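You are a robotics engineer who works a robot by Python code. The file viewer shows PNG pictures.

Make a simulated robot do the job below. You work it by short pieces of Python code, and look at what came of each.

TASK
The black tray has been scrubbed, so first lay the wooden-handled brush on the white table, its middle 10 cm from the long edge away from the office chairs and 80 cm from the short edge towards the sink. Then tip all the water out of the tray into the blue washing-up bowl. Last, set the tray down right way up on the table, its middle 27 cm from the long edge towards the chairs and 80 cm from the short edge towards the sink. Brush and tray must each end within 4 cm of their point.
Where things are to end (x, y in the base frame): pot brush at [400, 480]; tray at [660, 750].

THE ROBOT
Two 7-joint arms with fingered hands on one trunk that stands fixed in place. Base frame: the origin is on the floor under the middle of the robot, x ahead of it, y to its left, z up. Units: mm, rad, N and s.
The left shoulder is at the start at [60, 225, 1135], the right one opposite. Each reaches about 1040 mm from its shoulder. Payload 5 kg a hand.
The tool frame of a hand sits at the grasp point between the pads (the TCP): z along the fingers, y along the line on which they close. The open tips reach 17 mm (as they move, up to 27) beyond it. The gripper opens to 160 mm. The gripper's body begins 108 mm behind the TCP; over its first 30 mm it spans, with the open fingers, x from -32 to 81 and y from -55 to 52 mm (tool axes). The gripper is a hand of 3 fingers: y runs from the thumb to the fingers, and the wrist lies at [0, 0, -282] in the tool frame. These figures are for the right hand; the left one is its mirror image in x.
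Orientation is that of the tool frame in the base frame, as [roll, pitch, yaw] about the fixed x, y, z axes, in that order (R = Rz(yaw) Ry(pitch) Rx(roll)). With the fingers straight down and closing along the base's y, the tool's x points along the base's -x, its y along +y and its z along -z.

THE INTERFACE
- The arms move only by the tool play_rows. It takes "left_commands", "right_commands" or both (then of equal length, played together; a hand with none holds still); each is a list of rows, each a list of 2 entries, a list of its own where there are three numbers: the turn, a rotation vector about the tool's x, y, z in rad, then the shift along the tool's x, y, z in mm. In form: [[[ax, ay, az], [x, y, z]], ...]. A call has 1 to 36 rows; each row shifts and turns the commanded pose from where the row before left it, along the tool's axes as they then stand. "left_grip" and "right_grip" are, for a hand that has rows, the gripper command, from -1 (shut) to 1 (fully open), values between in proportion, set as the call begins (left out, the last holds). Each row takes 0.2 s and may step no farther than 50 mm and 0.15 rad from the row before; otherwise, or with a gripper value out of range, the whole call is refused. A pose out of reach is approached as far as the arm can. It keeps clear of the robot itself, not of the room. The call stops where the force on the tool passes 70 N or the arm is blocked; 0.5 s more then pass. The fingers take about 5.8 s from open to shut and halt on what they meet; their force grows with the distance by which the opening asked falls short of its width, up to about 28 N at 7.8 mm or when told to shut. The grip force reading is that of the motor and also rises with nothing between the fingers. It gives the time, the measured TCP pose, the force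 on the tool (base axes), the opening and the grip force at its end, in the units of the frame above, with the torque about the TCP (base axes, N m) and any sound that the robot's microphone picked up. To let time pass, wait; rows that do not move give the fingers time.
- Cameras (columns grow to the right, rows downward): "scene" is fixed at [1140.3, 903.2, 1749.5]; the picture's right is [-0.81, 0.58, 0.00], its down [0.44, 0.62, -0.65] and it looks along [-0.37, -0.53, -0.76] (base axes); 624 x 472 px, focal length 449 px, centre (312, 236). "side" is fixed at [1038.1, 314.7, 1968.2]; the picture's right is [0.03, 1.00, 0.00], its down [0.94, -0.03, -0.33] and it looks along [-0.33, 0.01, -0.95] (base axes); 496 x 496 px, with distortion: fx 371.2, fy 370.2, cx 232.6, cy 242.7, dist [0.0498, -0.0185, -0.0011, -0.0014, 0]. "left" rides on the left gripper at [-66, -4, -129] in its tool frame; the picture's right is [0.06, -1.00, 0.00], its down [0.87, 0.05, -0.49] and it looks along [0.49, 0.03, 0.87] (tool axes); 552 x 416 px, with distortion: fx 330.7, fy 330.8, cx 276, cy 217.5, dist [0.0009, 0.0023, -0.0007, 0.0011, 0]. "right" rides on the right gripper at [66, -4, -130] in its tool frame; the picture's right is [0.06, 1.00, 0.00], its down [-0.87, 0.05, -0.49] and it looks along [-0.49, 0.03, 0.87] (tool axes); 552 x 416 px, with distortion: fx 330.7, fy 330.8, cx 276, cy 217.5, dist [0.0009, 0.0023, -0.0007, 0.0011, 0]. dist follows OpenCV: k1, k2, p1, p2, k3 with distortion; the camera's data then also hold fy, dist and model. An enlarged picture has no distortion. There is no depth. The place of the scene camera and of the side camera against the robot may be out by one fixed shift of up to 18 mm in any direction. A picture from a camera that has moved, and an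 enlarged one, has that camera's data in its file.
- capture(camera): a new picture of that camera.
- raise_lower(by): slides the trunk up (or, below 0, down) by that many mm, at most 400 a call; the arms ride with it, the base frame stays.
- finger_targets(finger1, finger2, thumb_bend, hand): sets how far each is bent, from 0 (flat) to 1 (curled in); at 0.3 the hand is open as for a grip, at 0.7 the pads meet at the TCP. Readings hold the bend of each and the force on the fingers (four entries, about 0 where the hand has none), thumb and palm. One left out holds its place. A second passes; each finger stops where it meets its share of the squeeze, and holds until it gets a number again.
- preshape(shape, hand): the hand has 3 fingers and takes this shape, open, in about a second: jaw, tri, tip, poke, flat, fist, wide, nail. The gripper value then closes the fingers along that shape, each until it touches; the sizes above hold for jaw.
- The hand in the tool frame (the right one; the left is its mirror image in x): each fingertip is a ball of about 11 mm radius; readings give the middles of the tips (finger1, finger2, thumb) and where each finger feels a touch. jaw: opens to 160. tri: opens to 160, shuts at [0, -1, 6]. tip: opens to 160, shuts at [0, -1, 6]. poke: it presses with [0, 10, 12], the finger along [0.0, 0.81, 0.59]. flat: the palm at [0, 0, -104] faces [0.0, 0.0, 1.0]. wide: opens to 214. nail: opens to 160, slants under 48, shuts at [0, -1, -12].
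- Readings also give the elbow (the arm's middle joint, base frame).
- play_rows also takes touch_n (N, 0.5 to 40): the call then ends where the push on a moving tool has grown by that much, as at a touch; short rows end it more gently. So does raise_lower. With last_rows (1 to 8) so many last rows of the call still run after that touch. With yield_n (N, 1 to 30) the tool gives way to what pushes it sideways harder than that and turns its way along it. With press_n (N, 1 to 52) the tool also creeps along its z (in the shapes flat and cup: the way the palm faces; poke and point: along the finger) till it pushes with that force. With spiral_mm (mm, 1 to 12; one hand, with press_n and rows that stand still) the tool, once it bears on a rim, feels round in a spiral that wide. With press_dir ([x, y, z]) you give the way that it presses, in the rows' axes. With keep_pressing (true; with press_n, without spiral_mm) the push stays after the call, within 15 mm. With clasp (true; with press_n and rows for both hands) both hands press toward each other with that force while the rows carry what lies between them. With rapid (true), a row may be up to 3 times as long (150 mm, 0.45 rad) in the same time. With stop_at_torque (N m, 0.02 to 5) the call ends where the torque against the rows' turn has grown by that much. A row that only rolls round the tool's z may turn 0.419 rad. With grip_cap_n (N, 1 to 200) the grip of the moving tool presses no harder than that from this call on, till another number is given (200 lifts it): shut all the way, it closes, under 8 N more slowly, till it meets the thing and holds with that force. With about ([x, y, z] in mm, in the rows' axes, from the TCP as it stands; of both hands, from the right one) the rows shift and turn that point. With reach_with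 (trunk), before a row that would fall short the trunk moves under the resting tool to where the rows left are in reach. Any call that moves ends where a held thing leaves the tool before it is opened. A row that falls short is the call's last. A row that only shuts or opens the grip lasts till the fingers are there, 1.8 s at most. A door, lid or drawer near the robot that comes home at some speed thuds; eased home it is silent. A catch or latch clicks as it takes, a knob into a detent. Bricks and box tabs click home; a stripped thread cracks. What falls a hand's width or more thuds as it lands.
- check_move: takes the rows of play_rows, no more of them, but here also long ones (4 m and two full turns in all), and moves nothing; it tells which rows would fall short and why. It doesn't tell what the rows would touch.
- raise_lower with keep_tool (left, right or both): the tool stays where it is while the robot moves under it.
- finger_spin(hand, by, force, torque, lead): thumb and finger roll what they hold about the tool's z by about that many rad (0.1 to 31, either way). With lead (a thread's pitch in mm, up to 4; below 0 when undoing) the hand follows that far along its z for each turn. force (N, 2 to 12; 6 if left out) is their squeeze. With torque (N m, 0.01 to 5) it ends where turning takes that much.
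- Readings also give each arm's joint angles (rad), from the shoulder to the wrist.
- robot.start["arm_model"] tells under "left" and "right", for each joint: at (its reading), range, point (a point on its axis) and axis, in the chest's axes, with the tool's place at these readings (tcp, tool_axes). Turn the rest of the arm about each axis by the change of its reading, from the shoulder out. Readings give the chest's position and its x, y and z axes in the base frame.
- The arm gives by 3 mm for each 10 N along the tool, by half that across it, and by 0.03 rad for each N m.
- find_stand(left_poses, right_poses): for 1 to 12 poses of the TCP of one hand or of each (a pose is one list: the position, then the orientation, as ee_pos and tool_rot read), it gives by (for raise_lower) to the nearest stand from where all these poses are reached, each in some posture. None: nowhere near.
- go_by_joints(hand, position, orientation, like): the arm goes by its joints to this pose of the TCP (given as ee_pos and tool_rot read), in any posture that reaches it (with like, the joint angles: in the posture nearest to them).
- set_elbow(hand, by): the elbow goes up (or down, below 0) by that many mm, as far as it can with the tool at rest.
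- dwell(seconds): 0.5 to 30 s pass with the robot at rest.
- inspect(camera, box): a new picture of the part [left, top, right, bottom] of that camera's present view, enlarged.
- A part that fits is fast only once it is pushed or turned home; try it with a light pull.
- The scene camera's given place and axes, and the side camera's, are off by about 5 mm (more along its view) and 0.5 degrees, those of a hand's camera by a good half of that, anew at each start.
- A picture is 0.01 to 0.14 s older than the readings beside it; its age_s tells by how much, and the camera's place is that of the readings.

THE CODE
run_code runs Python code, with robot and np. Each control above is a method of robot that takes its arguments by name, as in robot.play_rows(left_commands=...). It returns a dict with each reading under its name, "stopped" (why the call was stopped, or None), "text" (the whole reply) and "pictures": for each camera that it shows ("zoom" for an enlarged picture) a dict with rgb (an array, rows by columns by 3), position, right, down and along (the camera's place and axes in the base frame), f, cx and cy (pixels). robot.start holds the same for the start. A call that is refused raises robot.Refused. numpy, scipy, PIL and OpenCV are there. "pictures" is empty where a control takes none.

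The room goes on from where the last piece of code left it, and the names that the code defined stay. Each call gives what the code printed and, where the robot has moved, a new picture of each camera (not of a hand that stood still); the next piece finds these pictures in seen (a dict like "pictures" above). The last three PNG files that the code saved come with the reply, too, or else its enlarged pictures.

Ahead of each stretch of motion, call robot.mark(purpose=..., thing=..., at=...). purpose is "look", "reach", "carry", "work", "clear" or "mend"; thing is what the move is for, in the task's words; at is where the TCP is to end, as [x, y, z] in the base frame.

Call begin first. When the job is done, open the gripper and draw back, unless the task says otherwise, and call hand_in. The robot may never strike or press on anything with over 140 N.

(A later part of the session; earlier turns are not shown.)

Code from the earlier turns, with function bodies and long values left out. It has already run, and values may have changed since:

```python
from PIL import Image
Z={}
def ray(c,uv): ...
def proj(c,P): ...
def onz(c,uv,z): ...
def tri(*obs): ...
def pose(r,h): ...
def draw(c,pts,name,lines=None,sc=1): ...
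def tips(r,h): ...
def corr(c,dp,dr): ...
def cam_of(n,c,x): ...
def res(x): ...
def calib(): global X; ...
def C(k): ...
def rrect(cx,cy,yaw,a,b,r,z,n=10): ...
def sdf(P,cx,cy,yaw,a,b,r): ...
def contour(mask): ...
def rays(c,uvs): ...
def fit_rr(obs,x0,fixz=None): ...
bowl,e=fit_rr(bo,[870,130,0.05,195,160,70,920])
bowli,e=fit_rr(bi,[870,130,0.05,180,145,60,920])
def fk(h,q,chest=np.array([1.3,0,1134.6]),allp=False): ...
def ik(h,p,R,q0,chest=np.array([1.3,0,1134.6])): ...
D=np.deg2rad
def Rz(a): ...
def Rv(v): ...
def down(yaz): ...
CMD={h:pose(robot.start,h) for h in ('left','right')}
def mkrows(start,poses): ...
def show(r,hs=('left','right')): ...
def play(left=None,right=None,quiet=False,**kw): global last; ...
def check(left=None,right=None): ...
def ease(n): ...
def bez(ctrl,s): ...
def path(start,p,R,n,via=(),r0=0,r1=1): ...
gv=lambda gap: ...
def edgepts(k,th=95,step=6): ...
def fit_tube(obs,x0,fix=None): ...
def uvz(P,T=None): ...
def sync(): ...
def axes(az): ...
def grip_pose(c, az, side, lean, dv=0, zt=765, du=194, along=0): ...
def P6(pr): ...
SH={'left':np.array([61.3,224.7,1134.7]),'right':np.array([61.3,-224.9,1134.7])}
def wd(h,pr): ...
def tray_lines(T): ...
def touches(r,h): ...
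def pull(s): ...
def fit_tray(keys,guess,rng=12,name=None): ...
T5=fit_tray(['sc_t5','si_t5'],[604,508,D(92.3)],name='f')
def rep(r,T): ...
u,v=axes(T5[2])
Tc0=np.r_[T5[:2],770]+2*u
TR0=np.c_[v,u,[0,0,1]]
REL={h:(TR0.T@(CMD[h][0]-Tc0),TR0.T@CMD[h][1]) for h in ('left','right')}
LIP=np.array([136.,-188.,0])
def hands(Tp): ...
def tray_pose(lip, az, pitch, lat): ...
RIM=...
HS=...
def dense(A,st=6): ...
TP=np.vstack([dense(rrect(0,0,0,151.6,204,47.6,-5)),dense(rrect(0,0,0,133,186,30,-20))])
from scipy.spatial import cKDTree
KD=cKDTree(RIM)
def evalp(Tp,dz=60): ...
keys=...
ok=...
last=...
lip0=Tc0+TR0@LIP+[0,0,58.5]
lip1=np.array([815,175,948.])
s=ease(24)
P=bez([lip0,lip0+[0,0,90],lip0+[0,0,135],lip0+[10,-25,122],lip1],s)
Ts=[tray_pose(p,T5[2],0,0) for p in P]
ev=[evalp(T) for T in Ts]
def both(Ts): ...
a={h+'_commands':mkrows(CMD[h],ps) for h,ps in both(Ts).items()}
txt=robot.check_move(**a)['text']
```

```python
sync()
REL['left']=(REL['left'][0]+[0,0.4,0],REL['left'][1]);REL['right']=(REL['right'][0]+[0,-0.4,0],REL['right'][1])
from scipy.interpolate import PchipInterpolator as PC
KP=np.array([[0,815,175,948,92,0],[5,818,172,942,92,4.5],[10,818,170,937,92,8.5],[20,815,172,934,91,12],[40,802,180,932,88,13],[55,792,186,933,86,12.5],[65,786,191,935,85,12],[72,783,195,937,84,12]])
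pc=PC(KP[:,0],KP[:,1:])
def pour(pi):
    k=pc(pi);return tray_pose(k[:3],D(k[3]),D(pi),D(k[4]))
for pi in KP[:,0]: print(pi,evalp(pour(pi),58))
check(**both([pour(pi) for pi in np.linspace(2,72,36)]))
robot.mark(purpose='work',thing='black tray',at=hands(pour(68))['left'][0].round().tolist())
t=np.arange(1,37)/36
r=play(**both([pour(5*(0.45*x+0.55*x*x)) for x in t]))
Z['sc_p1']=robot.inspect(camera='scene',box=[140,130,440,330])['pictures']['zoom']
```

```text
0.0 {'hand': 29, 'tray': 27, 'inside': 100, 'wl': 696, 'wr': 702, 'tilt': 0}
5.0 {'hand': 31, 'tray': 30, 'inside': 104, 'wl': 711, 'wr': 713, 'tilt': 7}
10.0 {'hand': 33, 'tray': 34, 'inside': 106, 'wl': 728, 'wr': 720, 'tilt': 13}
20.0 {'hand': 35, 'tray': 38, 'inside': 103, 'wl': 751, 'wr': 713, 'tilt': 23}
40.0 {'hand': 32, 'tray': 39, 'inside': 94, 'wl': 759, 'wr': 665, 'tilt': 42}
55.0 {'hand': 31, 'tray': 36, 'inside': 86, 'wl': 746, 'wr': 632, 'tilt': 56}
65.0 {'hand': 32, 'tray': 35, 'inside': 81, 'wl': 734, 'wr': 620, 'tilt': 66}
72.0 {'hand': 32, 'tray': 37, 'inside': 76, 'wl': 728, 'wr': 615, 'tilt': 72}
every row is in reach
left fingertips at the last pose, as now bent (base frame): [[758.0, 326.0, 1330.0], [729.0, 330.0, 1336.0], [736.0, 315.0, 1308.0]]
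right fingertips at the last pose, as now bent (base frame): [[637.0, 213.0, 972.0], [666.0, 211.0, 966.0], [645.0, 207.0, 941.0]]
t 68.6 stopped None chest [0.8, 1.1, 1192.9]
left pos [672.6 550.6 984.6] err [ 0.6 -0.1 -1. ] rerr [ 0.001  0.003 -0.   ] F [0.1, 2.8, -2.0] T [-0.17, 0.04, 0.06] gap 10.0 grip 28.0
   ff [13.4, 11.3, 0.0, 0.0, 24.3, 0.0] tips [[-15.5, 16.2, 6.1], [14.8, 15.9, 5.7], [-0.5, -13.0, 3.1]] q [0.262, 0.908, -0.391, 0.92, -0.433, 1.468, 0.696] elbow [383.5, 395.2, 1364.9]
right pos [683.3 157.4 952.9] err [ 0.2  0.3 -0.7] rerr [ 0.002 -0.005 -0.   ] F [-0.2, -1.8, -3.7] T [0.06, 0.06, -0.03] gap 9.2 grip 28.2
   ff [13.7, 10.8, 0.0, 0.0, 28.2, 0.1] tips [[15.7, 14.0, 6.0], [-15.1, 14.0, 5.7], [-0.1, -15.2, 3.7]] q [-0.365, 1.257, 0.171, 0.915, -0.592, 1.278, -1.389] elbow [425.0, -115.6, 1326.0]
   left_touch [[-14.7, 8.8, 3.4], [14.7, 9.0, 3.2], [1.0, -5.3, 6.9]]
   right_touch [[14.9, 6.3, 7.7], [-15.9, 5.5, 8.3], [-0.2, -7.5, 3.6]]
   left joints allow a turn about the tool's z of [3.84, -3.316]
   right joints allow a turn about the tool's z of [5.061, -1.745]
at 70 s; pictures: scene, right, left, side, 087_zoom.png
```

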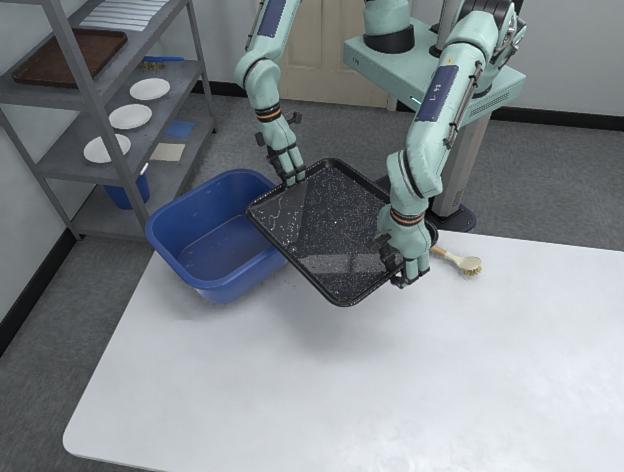

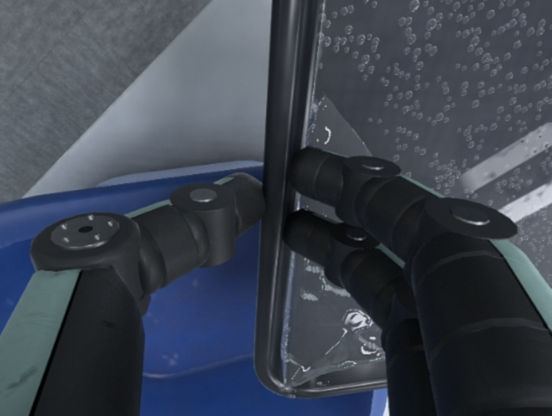

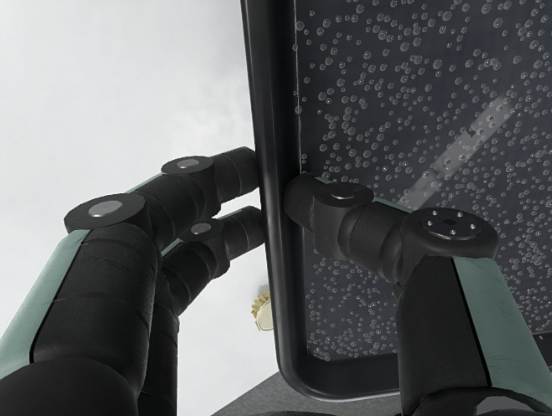

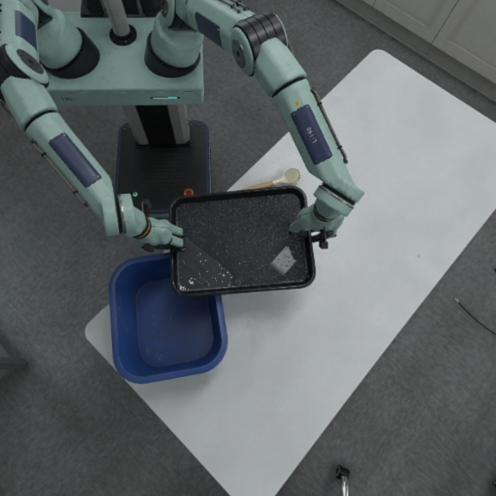

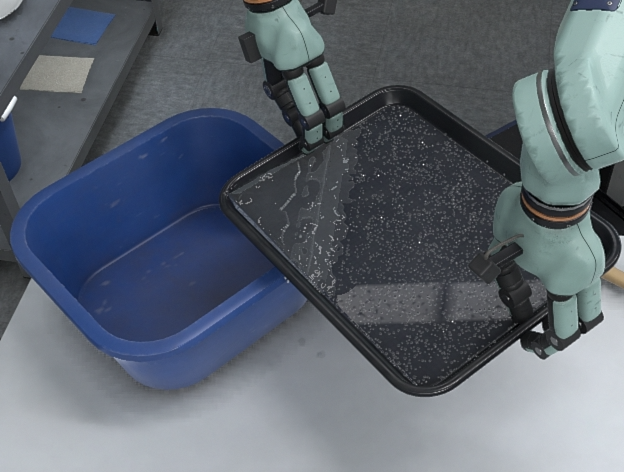

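```python
z=robot.inspect(camera='scene',box=[130,160,325,310])['pictures']['zoom']
Image.fromarray(np.hstack([Z['sc_bowl']['rgb'],z['rgb']])).save('a.png')
z2=robot.inspect(camera='scene',box=[235,225,339,304])['pictures']['zoom'];Image.fromarray(z2['rgb']).save('b.png')
z3=robot.inspect(camera='right',box=[220,280,400,416])['pictures']['zoom'];Image.fromarray(z3['rgb']).save('c.png')
KP=np.array([[0,815,175,948,92,0],[5,818,172,942,92,4.5],[10,818,166,936,92.5,8.2],[20,808,168,932,93,10.5],[30,798,174,931,92,11.2],[40,792,180,931,90,11.5],[55,786,186,932,87,11.7],[65,785,191,934,85,12],[72,783,195,936,84,12]])
pc=PC(KP[:,0],KP[:,1:])
for pi in KP[:,0]: print(pi,evalp(pour(pi),58))
```

```text
0.0 {'hand': 29, 'tray': 27, 'inside': 100, 'wl': 696, 'wr': 702, 'tilt': 0}
5.0 {'hand': 31, 'tray': 30, 'inside': 104, 'wl': 711, 'wr': 713, 'tilt': 7}
10.0 {'hand': 32, 'tray': 32, 'inside': 110, 'wl': 721, 'wr': 718, 'tilt': 13}
20.0 {'hand': 31, 'tray': 32, 'inside': 106, 'wl': 722, 'wr': 703, 'tilt': 22}
30.0 {'hand': 32, 'tray': 32, 'inside': 98, 'wl': 726, 'wr': 680, 'tilt': 32}
40.0 {'hand': 33, 'tray': 34, 'inside': 92, 'wl': 732, 'wr': 657, 'tilt': 41}
55.0 {'hand': 33, 'tray': 32, 'inside': 86, 'wl': 733, 'wr': 629, 'tilt': 56}
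65.0 {'hand': 32, 'tray': 34, 'inside': 81, 'wl': 733, 'wr': 619, 'tilt': 66}
72.0 {'hand': 32, 'tray': 36, 'inside': 76, 'wl': 728, 'wr': 616, 'tilt': 72}
at 76 s; pictures: a.png, b.png, c.png
```

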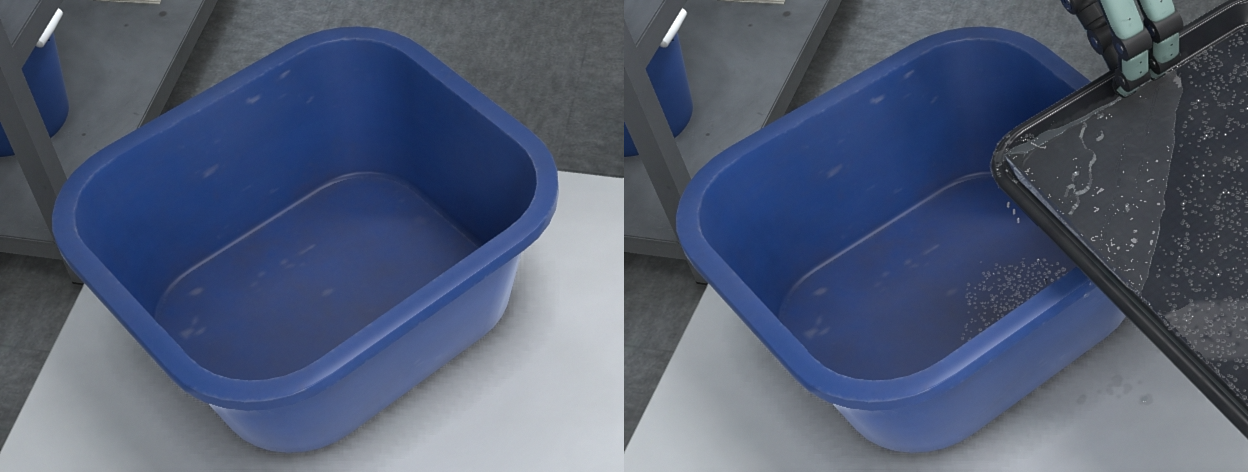

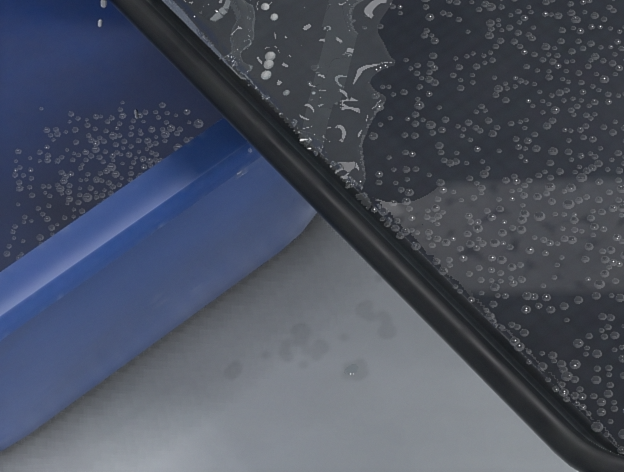

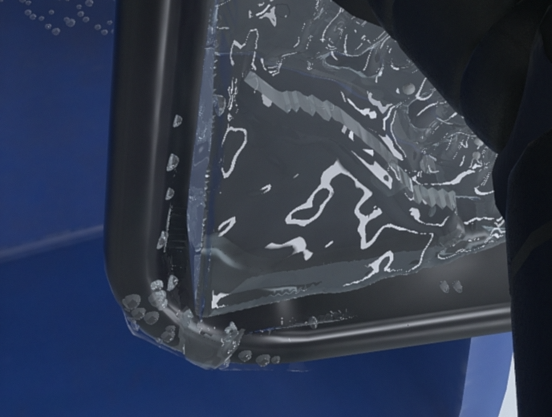

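```python
Z['sc_sp']=z2
for uv in [(353,372),(300,335),(366,310),(386,325),(233,370)]: print(onz(C('sc_sp'),uv,750).round(0))
print('rim spot',onz(C('sc_p1'),(281,280),890).round(0),onz(C('sc_sp'),(250,152),890).round(0))
KP=np.array([[0,815,175,948,92,0],[5,818,172,942,92,4.5],[7,819,140,940,91.5,6.0],[10,820,112,937,91,7.8],[14,816,110,935,91,9.2],[20,806,118,934,91,10.3],[30,794,135,934,91,11.0],[40,786,155,934,90,11.3],[55,782,178,934,87,11.7],[65,782,188,935,85,12],[72,782,192,936,84,12]])
pc=PC(KP[:,0],KP[:,1:])
for pi in KP[:,0]: print(pi,evalp(pour(pi),58))
```

```text
[788. 324. 750.]
[796. 293. 750.]
[764. 299. 750.]
[762. 311. 750.]
[831. 291. 750.]
rim spot [815. 289. 890.] [810. 290. 890.]
0.0 {'hand': 29, 'tray': 27, 'inside': 100, 'wl': 696, 'wr': 702, 'tilt': 0}
5.0 {'hand': 31, 'tray': 30, 'inside': 104, 'wl': 711, 'wr': 713, 'tilt': 7}
7.0 {'hand': 32, 'tray': 31, 'inside': 114, 'wl': 707, 'wr': 703, 'tilt': 9}
10.0 {'hand': 32, 'tray': 32, 'inside': 112, 'wl': 710, 'wr': 697, 'tilt': 13}
14.0 {'hand': 33, 'tray': 32, 'inside': 107, 'wl': 713, 'wr': 692, 'tilt': 17}
20.0 {'hand': 35, 'tray': 32, 'inside': 99, 'wl': 715, 'wr': 680, 'tilt': 22}
30.0 {'hand': 39, 'tray': 33, 'inside': 89, 'wl': 717, 'wr': 661, 'tilt': 32}
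40.0 {'hand': 41, 'tray': 35, 'inside': 83, 'wl': 722, 'wr': 644, 'tilt': 41}
55.0 {'hand': 38, 'tray': 33, 'inside': 82, 'wl': 730, 'wr': 623, 'tilt': 56}
65.0 {'hand': 35, 'tray': 34, 'inside': 83, 'wl': 731, 'wr': 615, 'tilt': 66}
72.0 {'hand': 33, 'tray': 36, 'inside': 79, 'wl': 728, 'wr': 614, 'tilt': 72}
at 76 s; pictures: none, as the robot has not moved
```

```python
sync()
tp=PC([0,0.6,1.5,3.2,4.6,6,7.2],[5,5.5,6.9,10,14,20,27])
r=play(**both([pour(float(tp(0.2*(i+1)))) for i in range(36)]))
```

```text
t 86.8 stopped None chest [0.3, -1.0, 1194.1]
left pos [ 689.6  469.5 1131.6] err [-1.1 -1.5  0.8] rerr [ 0.001 -0.003 -0.001] F [-0.2, 3.1, 0.6] T [-0.13, -0.01, 0.07] gap 9.7 grip 27.8
   ff [13.7, 12.3, 0.0, 0.0, 25.7, 0.0] tips [[-15.5, 16.2, 6.1], [14.9, 14.9, 5.7], [-0.5, -12.8, 4.1]] q [-0.141, 0.876, -0.595, 0.892, -0.822, 1.738, 0.812] elbow [388.1, 280.4, 1419.8]
right pos [663.6 117.4 956.9] err [ 0.3 -0.   0.2] rerr [-0.002  0.004 -0.002] F [-1.0, -3.1, -3.3] T [0.09, -0.05, 0.01] gap 9.3 grip 28.2
   ff [11.7, 12.3, 0.0, 0.0, 29.0, 0.1] tips [[14.8, 14.9, 5.2], [-15.1, 14.0, 5.7], [-0.1, -15.2, 3.7]] q [-0.026, 1.164, 0.403, 1.199, -0.333, 1.054, -1.531] elbow [443.4, -243.5, 1321.6]
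   left_touch [[-15.4, 9.0, 2.6], [15.2, 9.0, 2.1], [1.3, -6.4, 7.1]]
   right_touch [[15.4, 5.9, 6.7], [-14.8, 6.3, 8.2], [-0.3, -7.4, 4.5]]
   left joints allow a turn about the tool's z of [3.84, -3.316]
   right joints allow a turn about the tool's z of [5.585, -1.745]
at 87 s; pictures: scene, right, left, side
```

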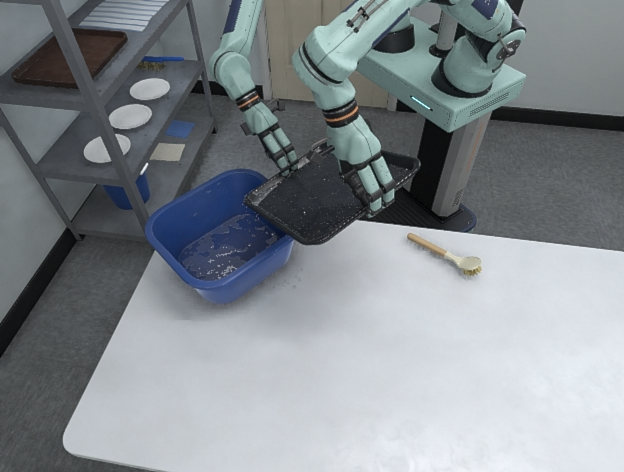

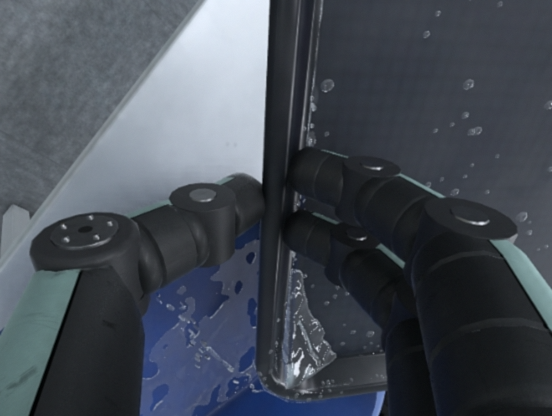

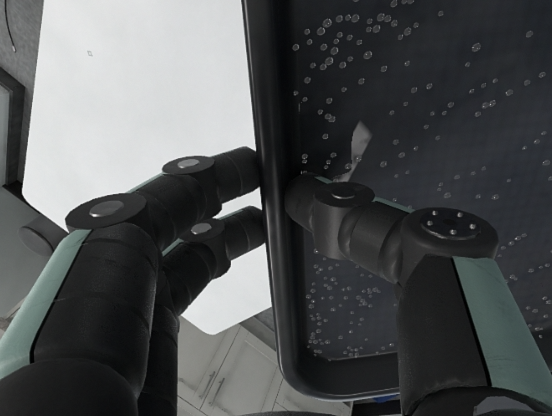

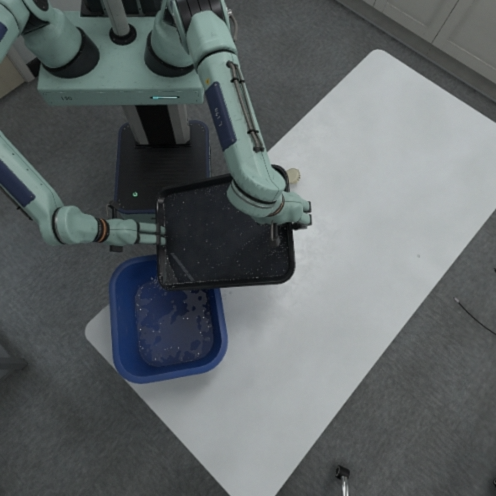

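```python
sync()
r=play(**both([pour(27+23*s) for s in ease(22)]+[pour(50)]*8))
z2=robot.inspect(camera='scene',box=[140,130,400,327])['pictures']['zoom']
z3=robot.inspect(camera='right',box=[220,280,400,416])['pictures']['zoom']
```

```text
t 97.4 stopped None chest [0.3, -1.2, 1194.1]
left pos [ 715.7  422.3 1248.1] err [-1.4  0.8 -1.7] rerr [0.    0.    0.006] F [0.5, 0.6, 1.0] T [-0.22, -0.01, 0.09] gap 9.6 grip 28.0
   ff [14.0, 13.1, 0.1, 0.1, 26.7, 0.1] tips [[-14.3, 15.7, 6.6], [14.9, 14.9, 5.7], [-0.5, -12.8, 4.1]] q [-0.394, 0.965, -0.785, 0.77, -1.115, 1.895, 0.744] elbow [388.9, 196.9, 1426.6]
right pos [648.8 166.9 954.9] err [ 0.8 -1.1  0.1] rerr [ 0.004 -0.002 -0.   ] F [-1.5, -1.6, -4.6] T [0.07, -0.01, -0.05] gap 9.4 grip 27.7
   ff [11.9, 11.9, 0.0, 0.0, 29.4, 0.0] tips [[14.8, 14.9, 5.2], [-15.1, 14.0, 5.7], [-0.1, -15.2, 3.7]] q [0.241, 1.3, 0.695, 1.395, -0.091, 0.693, -1.655] elbow [451.0, -318.5, 1244.0]
   left_mean force [0.67, 1.72, 1.28]
   left_touch [[-15.7, 8.8, 3.4], [14.9, 9.4, 1.9], [1.1, -5.6, 7.0]]
   right_mean force [-0.63, -1.89, -4.11]
   right_touch [[15.2, 6.7, 7.2], [-15.0, 5.6, 7.4], [0.6, -7.0, 4.1]]
   left joints allow a turn about the tool's z of [3.665, -2.967]
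   right joints allow a turn about the tool's z of [5.585, -1.92]
at 99 s; pictures: scene, right, left, side, 095_zoom.png, 096_zoom.png
```

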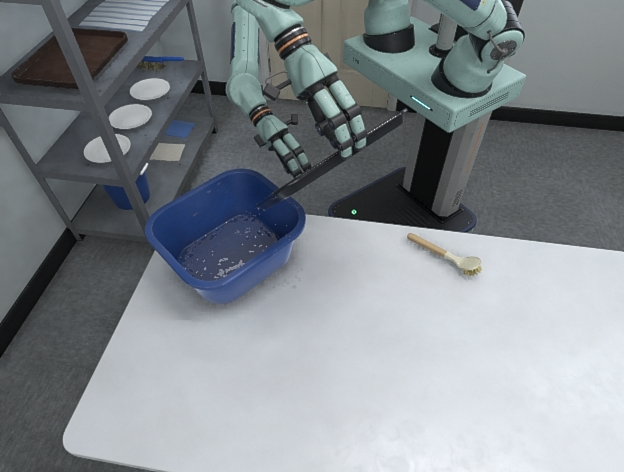

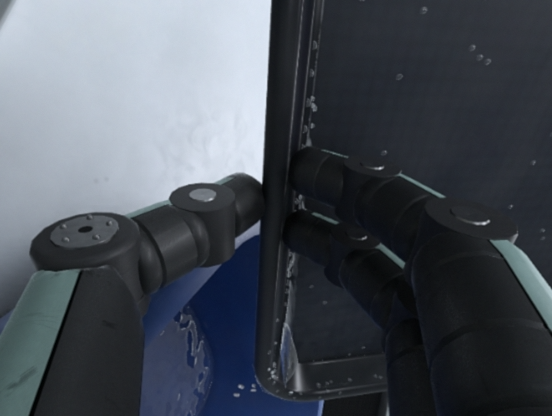

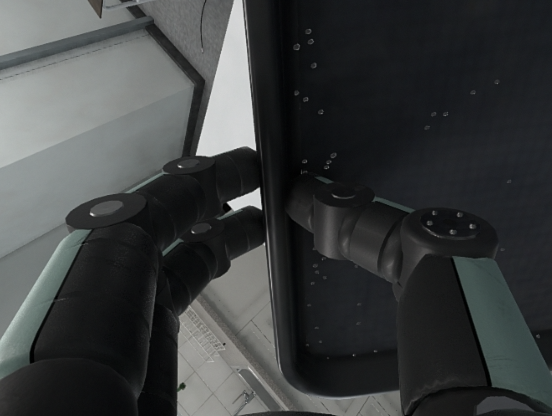

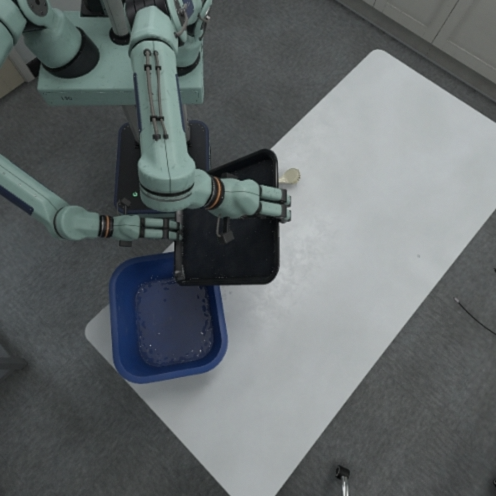

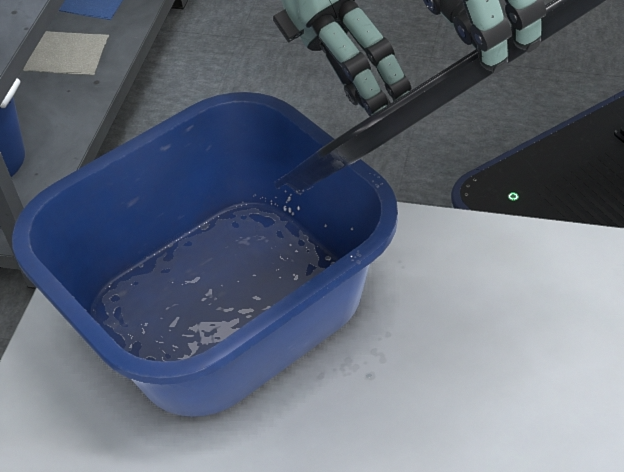

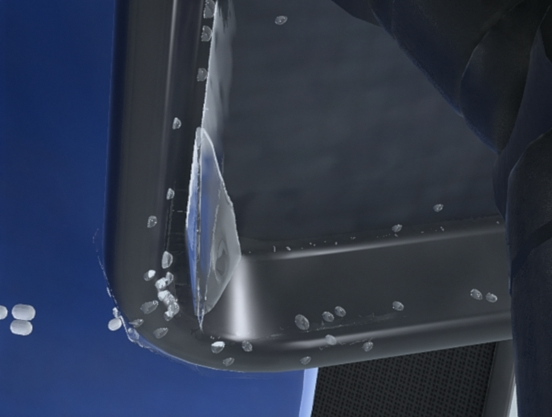

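```python
sync()
r=play(**both([pour(50+21*s) for s in ease(20)]+[pour(71)]*14))
z2=robot.inspect(camera='scene',box=[140,130,400,327])['pictures']['zoom']
z3=robot.inspect(camera='right',box=[220,280,400,416])['pictures']['zoom']
```

```text
t 110.3 stopped None chest [0.3, -1.3, 1194.1]
left pos [ 740.2  320.7 1319.6] err [ 2.1 -1.9 -0.4] rerr [-0.002  0.001 -0.006] F [0.3, -0.8, -2.8] T [-0.2, -0.04, 0.09] gap 9.6 grip 27.8
   ff [13.8, 11.1, 0.0, 0.0, 28.6, 0.0] tips [[-14.3, 15.7, 6.6], [14.9, 14.9, 5.7], [0.1, -14.1, 3.4]] q [-0.63, 1.093, -0.918, 0.773, -1.316, 1.908, 0.766] elbow [373.9, 98.9, 1415.2]
right pos [645.7 201.4 955.8] err [-1.8  1.   0.4] rerr [-0.001  0.     0.005] F [0.5, 0.8, 0.3] T [0.11, 0.0, -0.07] gap 8.5 grip 28.0
   ff [12.2, 13.3, 0.0, 0.0, 25.7, 0.0] tips [[14.3, 13.7, 6.1], [-15.1, 14.0, 5.7], [-0.1, -15.2, 3.7]] q [0.473, 1.613, 0.977, 1.463, -0.009, 0.49, -1.866] elbow [432.9, -356.1, 1106.0]
   left_mean force [-0.38, -0.62, -2.9]
   left_touch [[-15.1, 8.5, 2.9], [14.6, 7.8, 1.7], [-0.6, -6.1, 7.3]]
   right_mean force [0.39, 0.72, -0.18]
   right_touch [[14.8, 6.6, 8.5], [-14.7, 5.9, 7.9], [0.0, -6.9, 5.3]]
   left joints allow a turn about the tool's z of [3.665, -2.269]
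   right joints allow a turn about the tool's z of [5.934, -1.745]
at 112 s; pictures: scene, right, left, side, 099_zoom.png, 100_zoom.png
```

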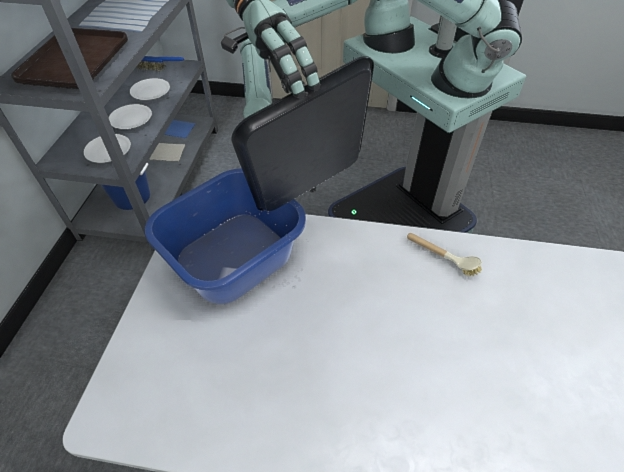

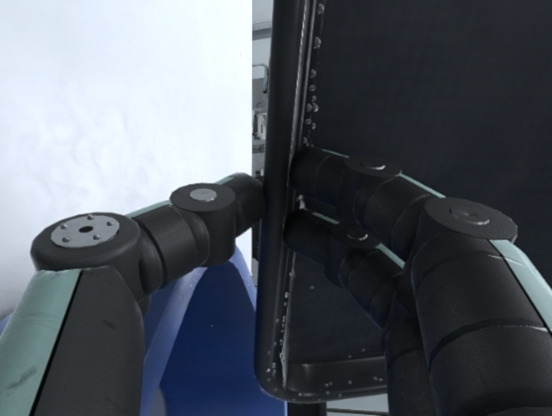

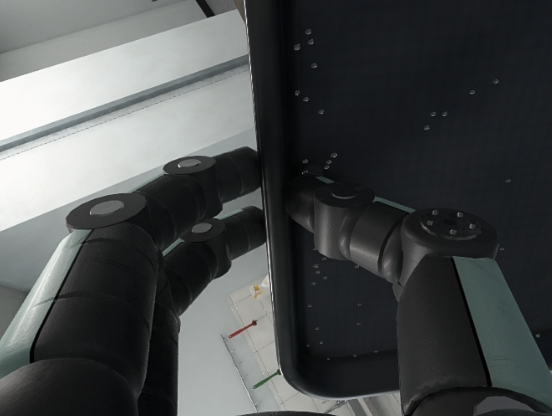

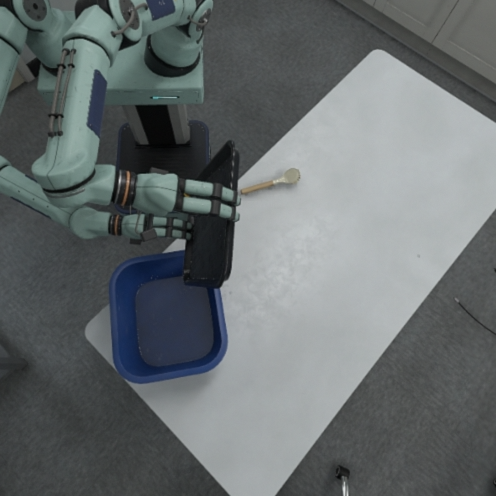

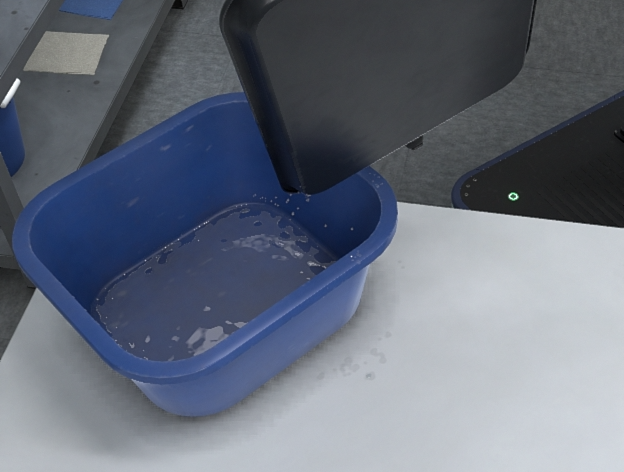

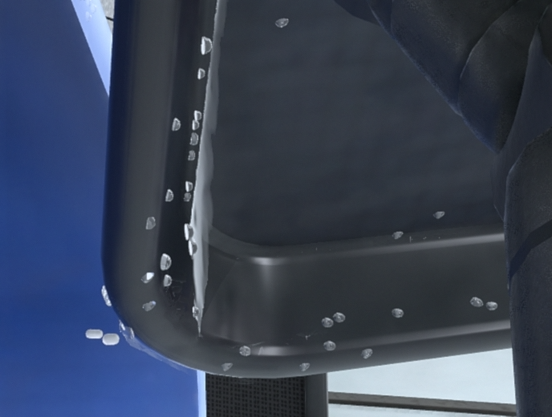

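```python
r=last=robot.dwell(seconds=3);print(r['left_force'],r['right_force'],r.get('left_mean force'),r.get('right_mean force'))
z3=robot.inspect(camera='right',box=[200,240,430,416])['pictures']['zoom']
z3=robot.inspect(camera='right',box=[220,0,450,176])['pictures']['zoom']
```

```text
[-0.7, -0.2, -3.2] [0.8, 0.0, 0.5] [-0.29, -0.67, -2.91] [0.24, 0.71, -0.11]
at 117 s; pictures: scene, side, 103_zoom.png, 104_zoom.png
```

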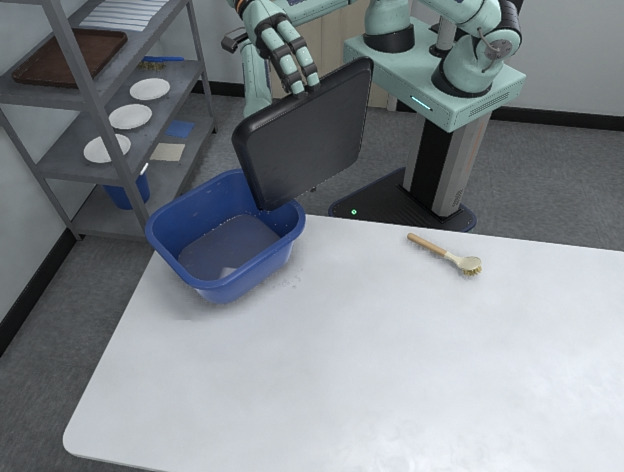

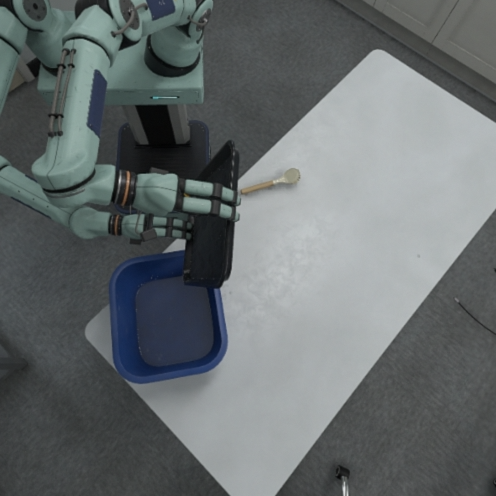

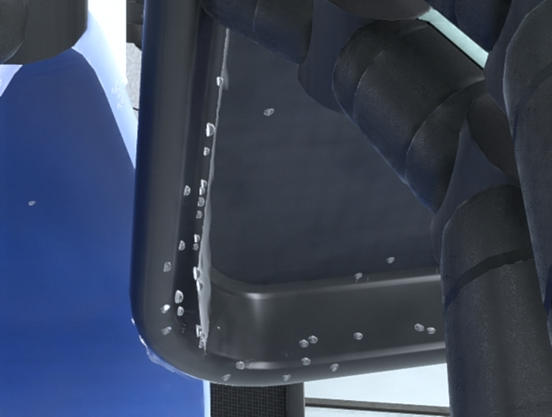

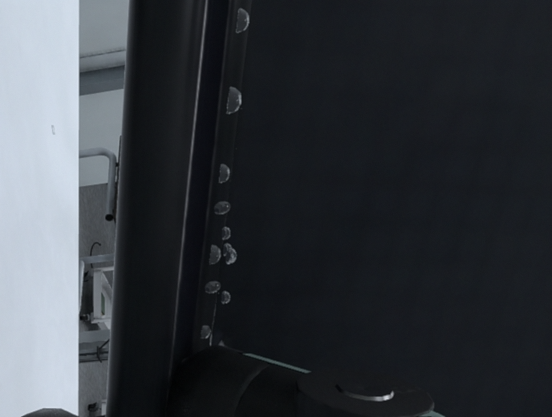

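```python
sync()
pf=tri((C('sc_0'),(447,133)),(C('si_0'),(204,100)));print('platform corner',pf,'gap to table edge',(732-pf[0][0]-pf[0][1])/2**.5)
azS=D(92.5);uS,vS=axes(azS);cS=np.array([608,516,940.])
lipS=cS+136*vS-188*uS
k0=pc(71);Ts=[]
for s in ease(36):
    pi=71*(1-s);m=s**2.5
    lip=k0[:3]*(1-m)+lipS*m+[0,0,14*np.sin(np.pi*s**1.5)]
    Ts.append(tray_pose(lip,D(k0[3])*(1-s)+azS*s,D(pi),D(k0[4])*(1-s)))
ev=[evalp(T,59) for T in Ts];print({k:(min(e[k] for e in ev),max(e[k] for e in ev)) for k in ev[0]},ev[-1])
a={h+'_commands':mkrows(CMD[h],ps) for h,ps in both(Ts).items()}
txt=robot.check_move(**a)['text'];print(txt)
if txt.startswith('every row') and min(min(e['tray'],e['hand']) for e in ev)>22 and max(max(e['wl'],e['wr']) for e in ev)<746:
    robot.mark(purpose='carry',thing='black tray',at=(hands(Ts[-1])['left'][0]-[0,0,170]).round().tolist())
    r=play(**both(Ts))
```

```text
platform corner (array([183.6, 254.2, 951.1]), [8.3, 8.3]) gap to table edge 208.03081502508226
{'hand': (33, 82), 'tray': (31, 51), 'inside': (-66, 80), 'wl': (688, 740), 'wr': (614, 742), 'tilt': (0, 71)} {'hand': 82, 'tray': 51, 'inside': -66, 'wl': 740, 'wr': 742, 'tilt': 0}
every row is in reach
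left fingertips at the last pose, as now bent (base frame): [[615.0, 729.0, 933.0], [585.0, 728.0, 932.0], [601.0, 700.0, 937.0]]
right fingertips at the last pose, as now bent (base frame): [[601.0, 332.0, 938.0], [631.0, 333.0, 938.0], [618.0, 304.0, 935.0]]
t 124.6 stopped None chest [0.3, -0.7, 1193.9]
left pos [601.2 713.6 939.4] err [ 1.5  0.8 -0.1] rerr [-0.003 -0.003  0.003] F [0.4, -3.3, -1.1] T [-0.22, 0.02, 0.02] gap 9.5 grip 27.9
   ff [13.1, 11.5, 0.0, 0.0, 28.1, 0.0] tips [[-14.3, 15.7, 6.6], [14.9, 14.9, 5.7], [0.1, -14.1, 3.4]] q [0.644, 1.007, -0.297, 0.641, -0.354, 1.566, 0.349] elbow [342.9, 498.5, 1290.2]
right pos [615.9 318.7 941. ] err [-0.9  0.6 -0.8] rerr [-0.004  0.003 -0.003] F [0.1, 3.7, -1.8] T [0.14, 0.01, -0.04] gap 9.1 grip 28.3
   ff [14.3, 12.5, 0.1, 0.1, 24.3, 0.0] tips [[14.3, 13.7, 6.1], [-15.1, 14.0, 5.7], [-0.1, -15.2, 3.7]] q [-0.702, 1.48, 0.005, 0.62, -0.536, 1.365, -1.223] elbow [369.4, 20.9, 1281.5]
   left_touch [[-14.7, 8.7, 3.2], [15.4, 7.2, 2.3], [0.3, -5.8, 7.3]]
   right_touch [[15.0, 7.3, 7.4], [-15.1, 7.5, 8.0], [-0.2, -5.4, 4.1]]
   left joints allow a turn about the tool's z of [3.491, -2.967]
   right joints allow a turn about the tool's z of [4.538, -1.92]
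at 125 s; pictures: scene, right, left, side
```

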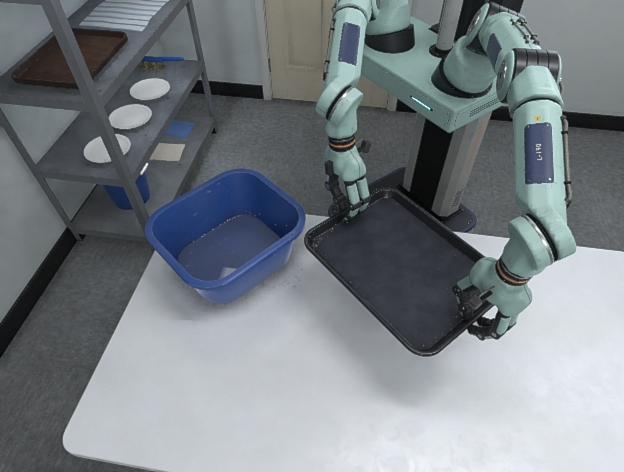

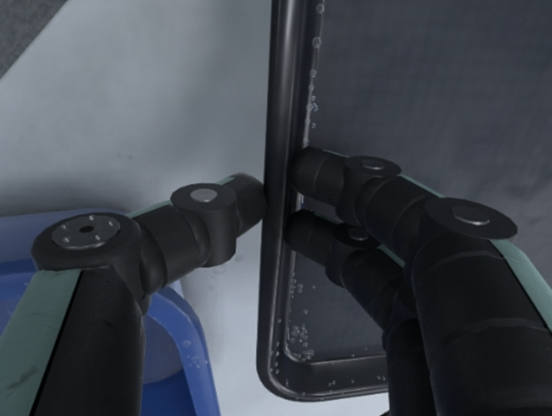

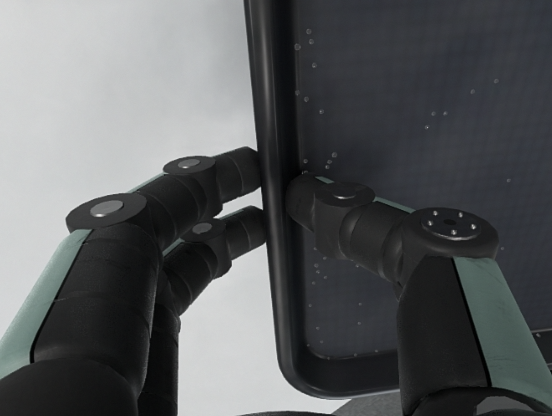

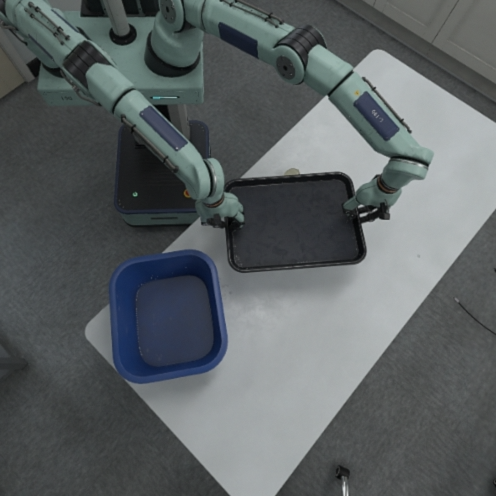

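```python
print([evalp((Ts[-1][0]-[0,0,d],Ts[-1][1]),59-d) for d in (40,100,170)])
r=last=robot.raise_lower(by=-160);print(r['stopped'],r['left_ee_pos'],r['right_ee_pos'],r['left_force'],r['right_force'])
if not r['stopped']:
    rem=min(r['left_ee_pos'][2]-769.5,r['right_ee_pos'][2]-771.8)
    r=last=robot.raise_lower(by=-(rem+2.5),touch_n=2.5)
sync();show(r)
```

```text
[{'hand': 62, 'tray': 37, 'inside': -66, 'wl': 740, 'wr': 742, 'tilt': 0}, {'hand': 50, 'tray': 75, 'inside': -66, 'wl': 740, 'wr': 742, 'tilt': 0}, {'hand': 29, 'tray': 140, 'inside': -66, 'wl': 740, 'wr': 742, 'tilt': 0}]
None [600.7, 713.7, 782.3] [615.3, 319.0, 781.4] [0.6, -3.8, -1.8] [0.1, 3.7, -1.9]
t 129.2 stopped the force on the tool changed by as much as was asked; the commanded pose is now the measured one chest [-0.4, 0.5, 1021.8]
left pos [599.  712.9 770.3] err [0. 0. 0.] rerr [0. 0. 0.] F [1.0, -1.6, -0.7] T [-0.23, 0.01, 0.02] gap 9.6 grip 28.6
   ff [13.4, 11.9, 0.0, 0.0, 28.1, 0.0] tips [[-14.3, 15.7, 6.6], [14.9, 14.9, 5.7], [0.1, -12.7, 3.7]] q [0.648, 1.0, -0.281, 0.642, -0.374, 1.569, 0.353] elbow [338.1, 497.1, 1116.9]
right pos [616.2 318.1 771.9] err [0. 0. 0.] rerr [0. 0. 0.] F [-0.7, 2.5, -1.3] T [0.15, 0.0, -0.03] gap 9.2 grip 27.9
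   ff [14.1, 12.5, 0.1, 0.1, 25.2, 0.0] tips [[14.3, 13.7, 6.1], [-15.1, 14.0, 5.7], [-0.1, -15.2, 3.7]] q [-0.705, 1.473, -0.003, 0.625, -0.524, 1.365, -1.225] elbow [366.6, 21.4, 1113.4]
   left_touch [[-14.6, 9.7, 3.2], [15.0, 8.4, 1.8], [-0.3, -5.9, 6.9]]
   right_touch [[15.1, 6.4, 8.0], [-15.2, 6.8, 7.9], [0.3, -5.6, 4.9]]
at 129 s; pictures: scene, right, left, side
```

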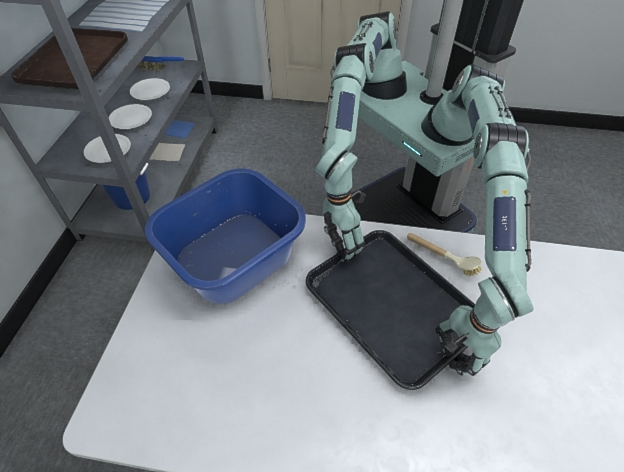

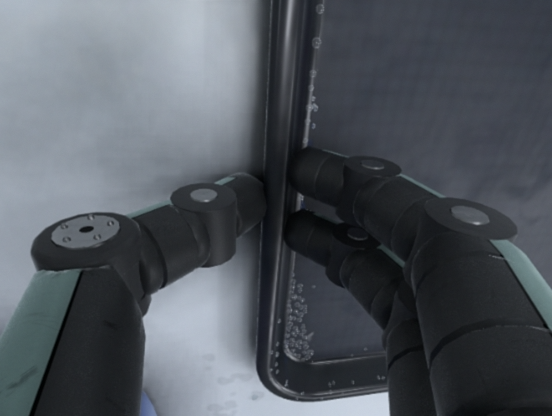

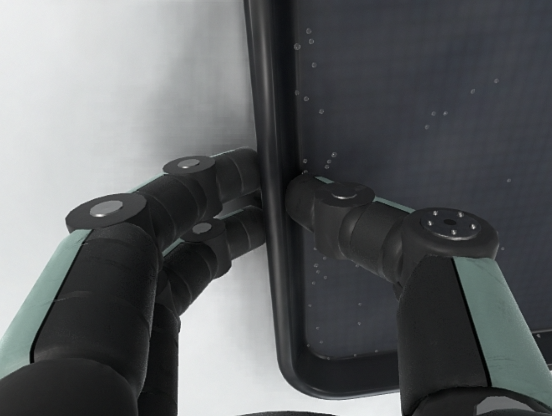

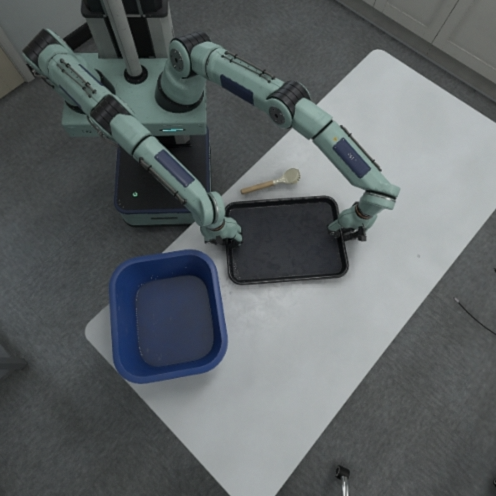

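```python
sync()
robot.mark(purpose='clear',thing='black tray',at=[520,170,980])
pL,RL=CMD['left'];pR,RR=CMD['right']
fs=(0,0,0.2,0.5,0.8,1,1)
r=play(left=[(pL+[0,0,2.5*f],RL) for f in fs],right=[(pR+[0,0,4*f],RR) for f in fs],left_grip=gv(30),right_grip=gv(32))
if not r['stopped'] and r['right_finger_gap']>27 and r['left_finger_gap']>25:
    sync();pL,RL=CMD['left'];pR,RR=CMD['right']
    th=tips(r,'left')[2];print('thumb',th)
    def lean_R(tp,ang,az):
        d=tp-SH['left'];d[2]=0;d/=np.linalg.norm(d)
        return Rv(np.cross(d,[0,0,1])*ang)@down(az)
    R2=lean_R(th,D(4),azS);print(R2[:,2])
    THB=np.array([-0.5,-47.5,4.6])
    p2=np.r_[th[:2],769.5]-R2@THB
    pl=path(CMD['left'],p2,R2,8);pl+=[pl[-1]]*6
    pr=path(CMD['right'],[520,170,980],RR,14,via=[pR+[0,0,70],pR+[-20,0,170]])
    r=play(left=pl,right=pr,left_grip=gv(72))
    Z['sc_t7']=robot.inspect(camera='scene',box=[270,215,520,404])['pictures']['zoom']
    Z['si_t7']=robot.inspect(camera='side',box=[200,150,360,310])['pictures']['zoom']
    T7=fit_tray(['sc_t7','si_t7'],[608,516,azS],name='f');rep(r,T7)
```

```text
t 132.1 stopped None chest [-0.6, 0.4, 1022.1]
left pos [599.7 714.1 772.3] err [ 0.7  1.2 -0.5] rerr [0. 0. 0.] F [-0.3, 0.4, -0.5] T [0.04, -0.02, 0.0] gap 30.1 grip 0.1
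   ff [0.0, 0.1, 0.0, 0.1, 0.1, 0.1] tips [[-14.3, 26.0, 6.9], [15.2, 26.1, 7.2], [0.2, -27.4, 6.3]] q [0.648, 1.002, -0.283, 0.634, -0.375, 1.578, 0.349] elbow [336.4, 501.2, 1122.0]
right pos [614.8 318.7 776.2] err [-1.4  0.6  0.3] rerr [0. 0. 0.] F [-0.1, -0.6, -0.6] T [0.03, 0.06, 0.02] gap 31.7 grip 0.0
   ff [0.0, 0.1, 0.0, 0.1, 0.1, 0.0] tips [[15.1, 25.8, 6.0], [-15.1, 26.9, 5.5], [-0.2, -29.6, 4.9]] q [-0.707, 1.471, -0.005, 0.62, -0.525, 1.375, -1.23] elbow [368.2, 21.7, 1114.1]
   left joints allow a turn about the tool's z of [3.491, -2.793]
   right joints allow a turn about the tool's z of [4.538, -1.92]
thumb [600.877 686.213 768.918]
[ 0.053  0.045 -0.998]
t 135.1 stopped None chest [-0.6, 0.3, 1022.1]
left pos [598.3 733.1 777.5] err [ 0.3 -0.3  1.4] rerr [-0.    -0.003 -0.003] F [-0.9, -0.1, -0.5] T [0.0, 0.0, 0.0] gap 71.1 grip 0.1
   ff [0.0, 0.0, 0.0, 0.1, 0.0, 0.0] tips [[-15.4, 45.7, 7.3], [15.5, 46.5, 6.9], [0.2, -46.2, 4.5]] q [0.588, 0.906, -0.318, 0.843, -0.361, 1.295, 0.49] elbow [331.3, 486.4, 1162.4]
right pos [520.6 169.4 979.6] err [ 0.6 -0.6 -0.4] rerr [ 0.003 -0.004 -0.002] F [0.4, -1.1, -0.1] T [0.01, 0.0, 0.0] gap 32.0 grip 0.1
   ff [0.1, 0.1, 0.1, 0.0, 0.0, 0.0] tips [[15.1, 25.8, 6.0], [-15.1, 26.9, 5.5], [-0.5, -27.3, 4.9]] q [-0.717, 0.735, 0.003, 1.445, -0.501, 1.265, -1.161] elbow [285.6, -136.1, 1344.7]
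   left joints allow a turn about the tool's z of [3.665, -2.967]
   right joints allow a turn about the tool's z of [5.934, -2.094]
tray [608.151 514.65 ] 92.35841555193684 0.8592735379420978 [130, 141]
left [array([264.6,  14.9, 773.1]), array([265.4, -16. , 771.7]), array([172.7,  -0.8, 771. ])] []
right [array([-314.8, -116.6,  978.2]), array([-314. ,  -86.4,  979.3]), array([-367.3, -101.2,  969.8])] []
at 135 s; pictures: scene, right, left, side, f0.png, f1.png
```

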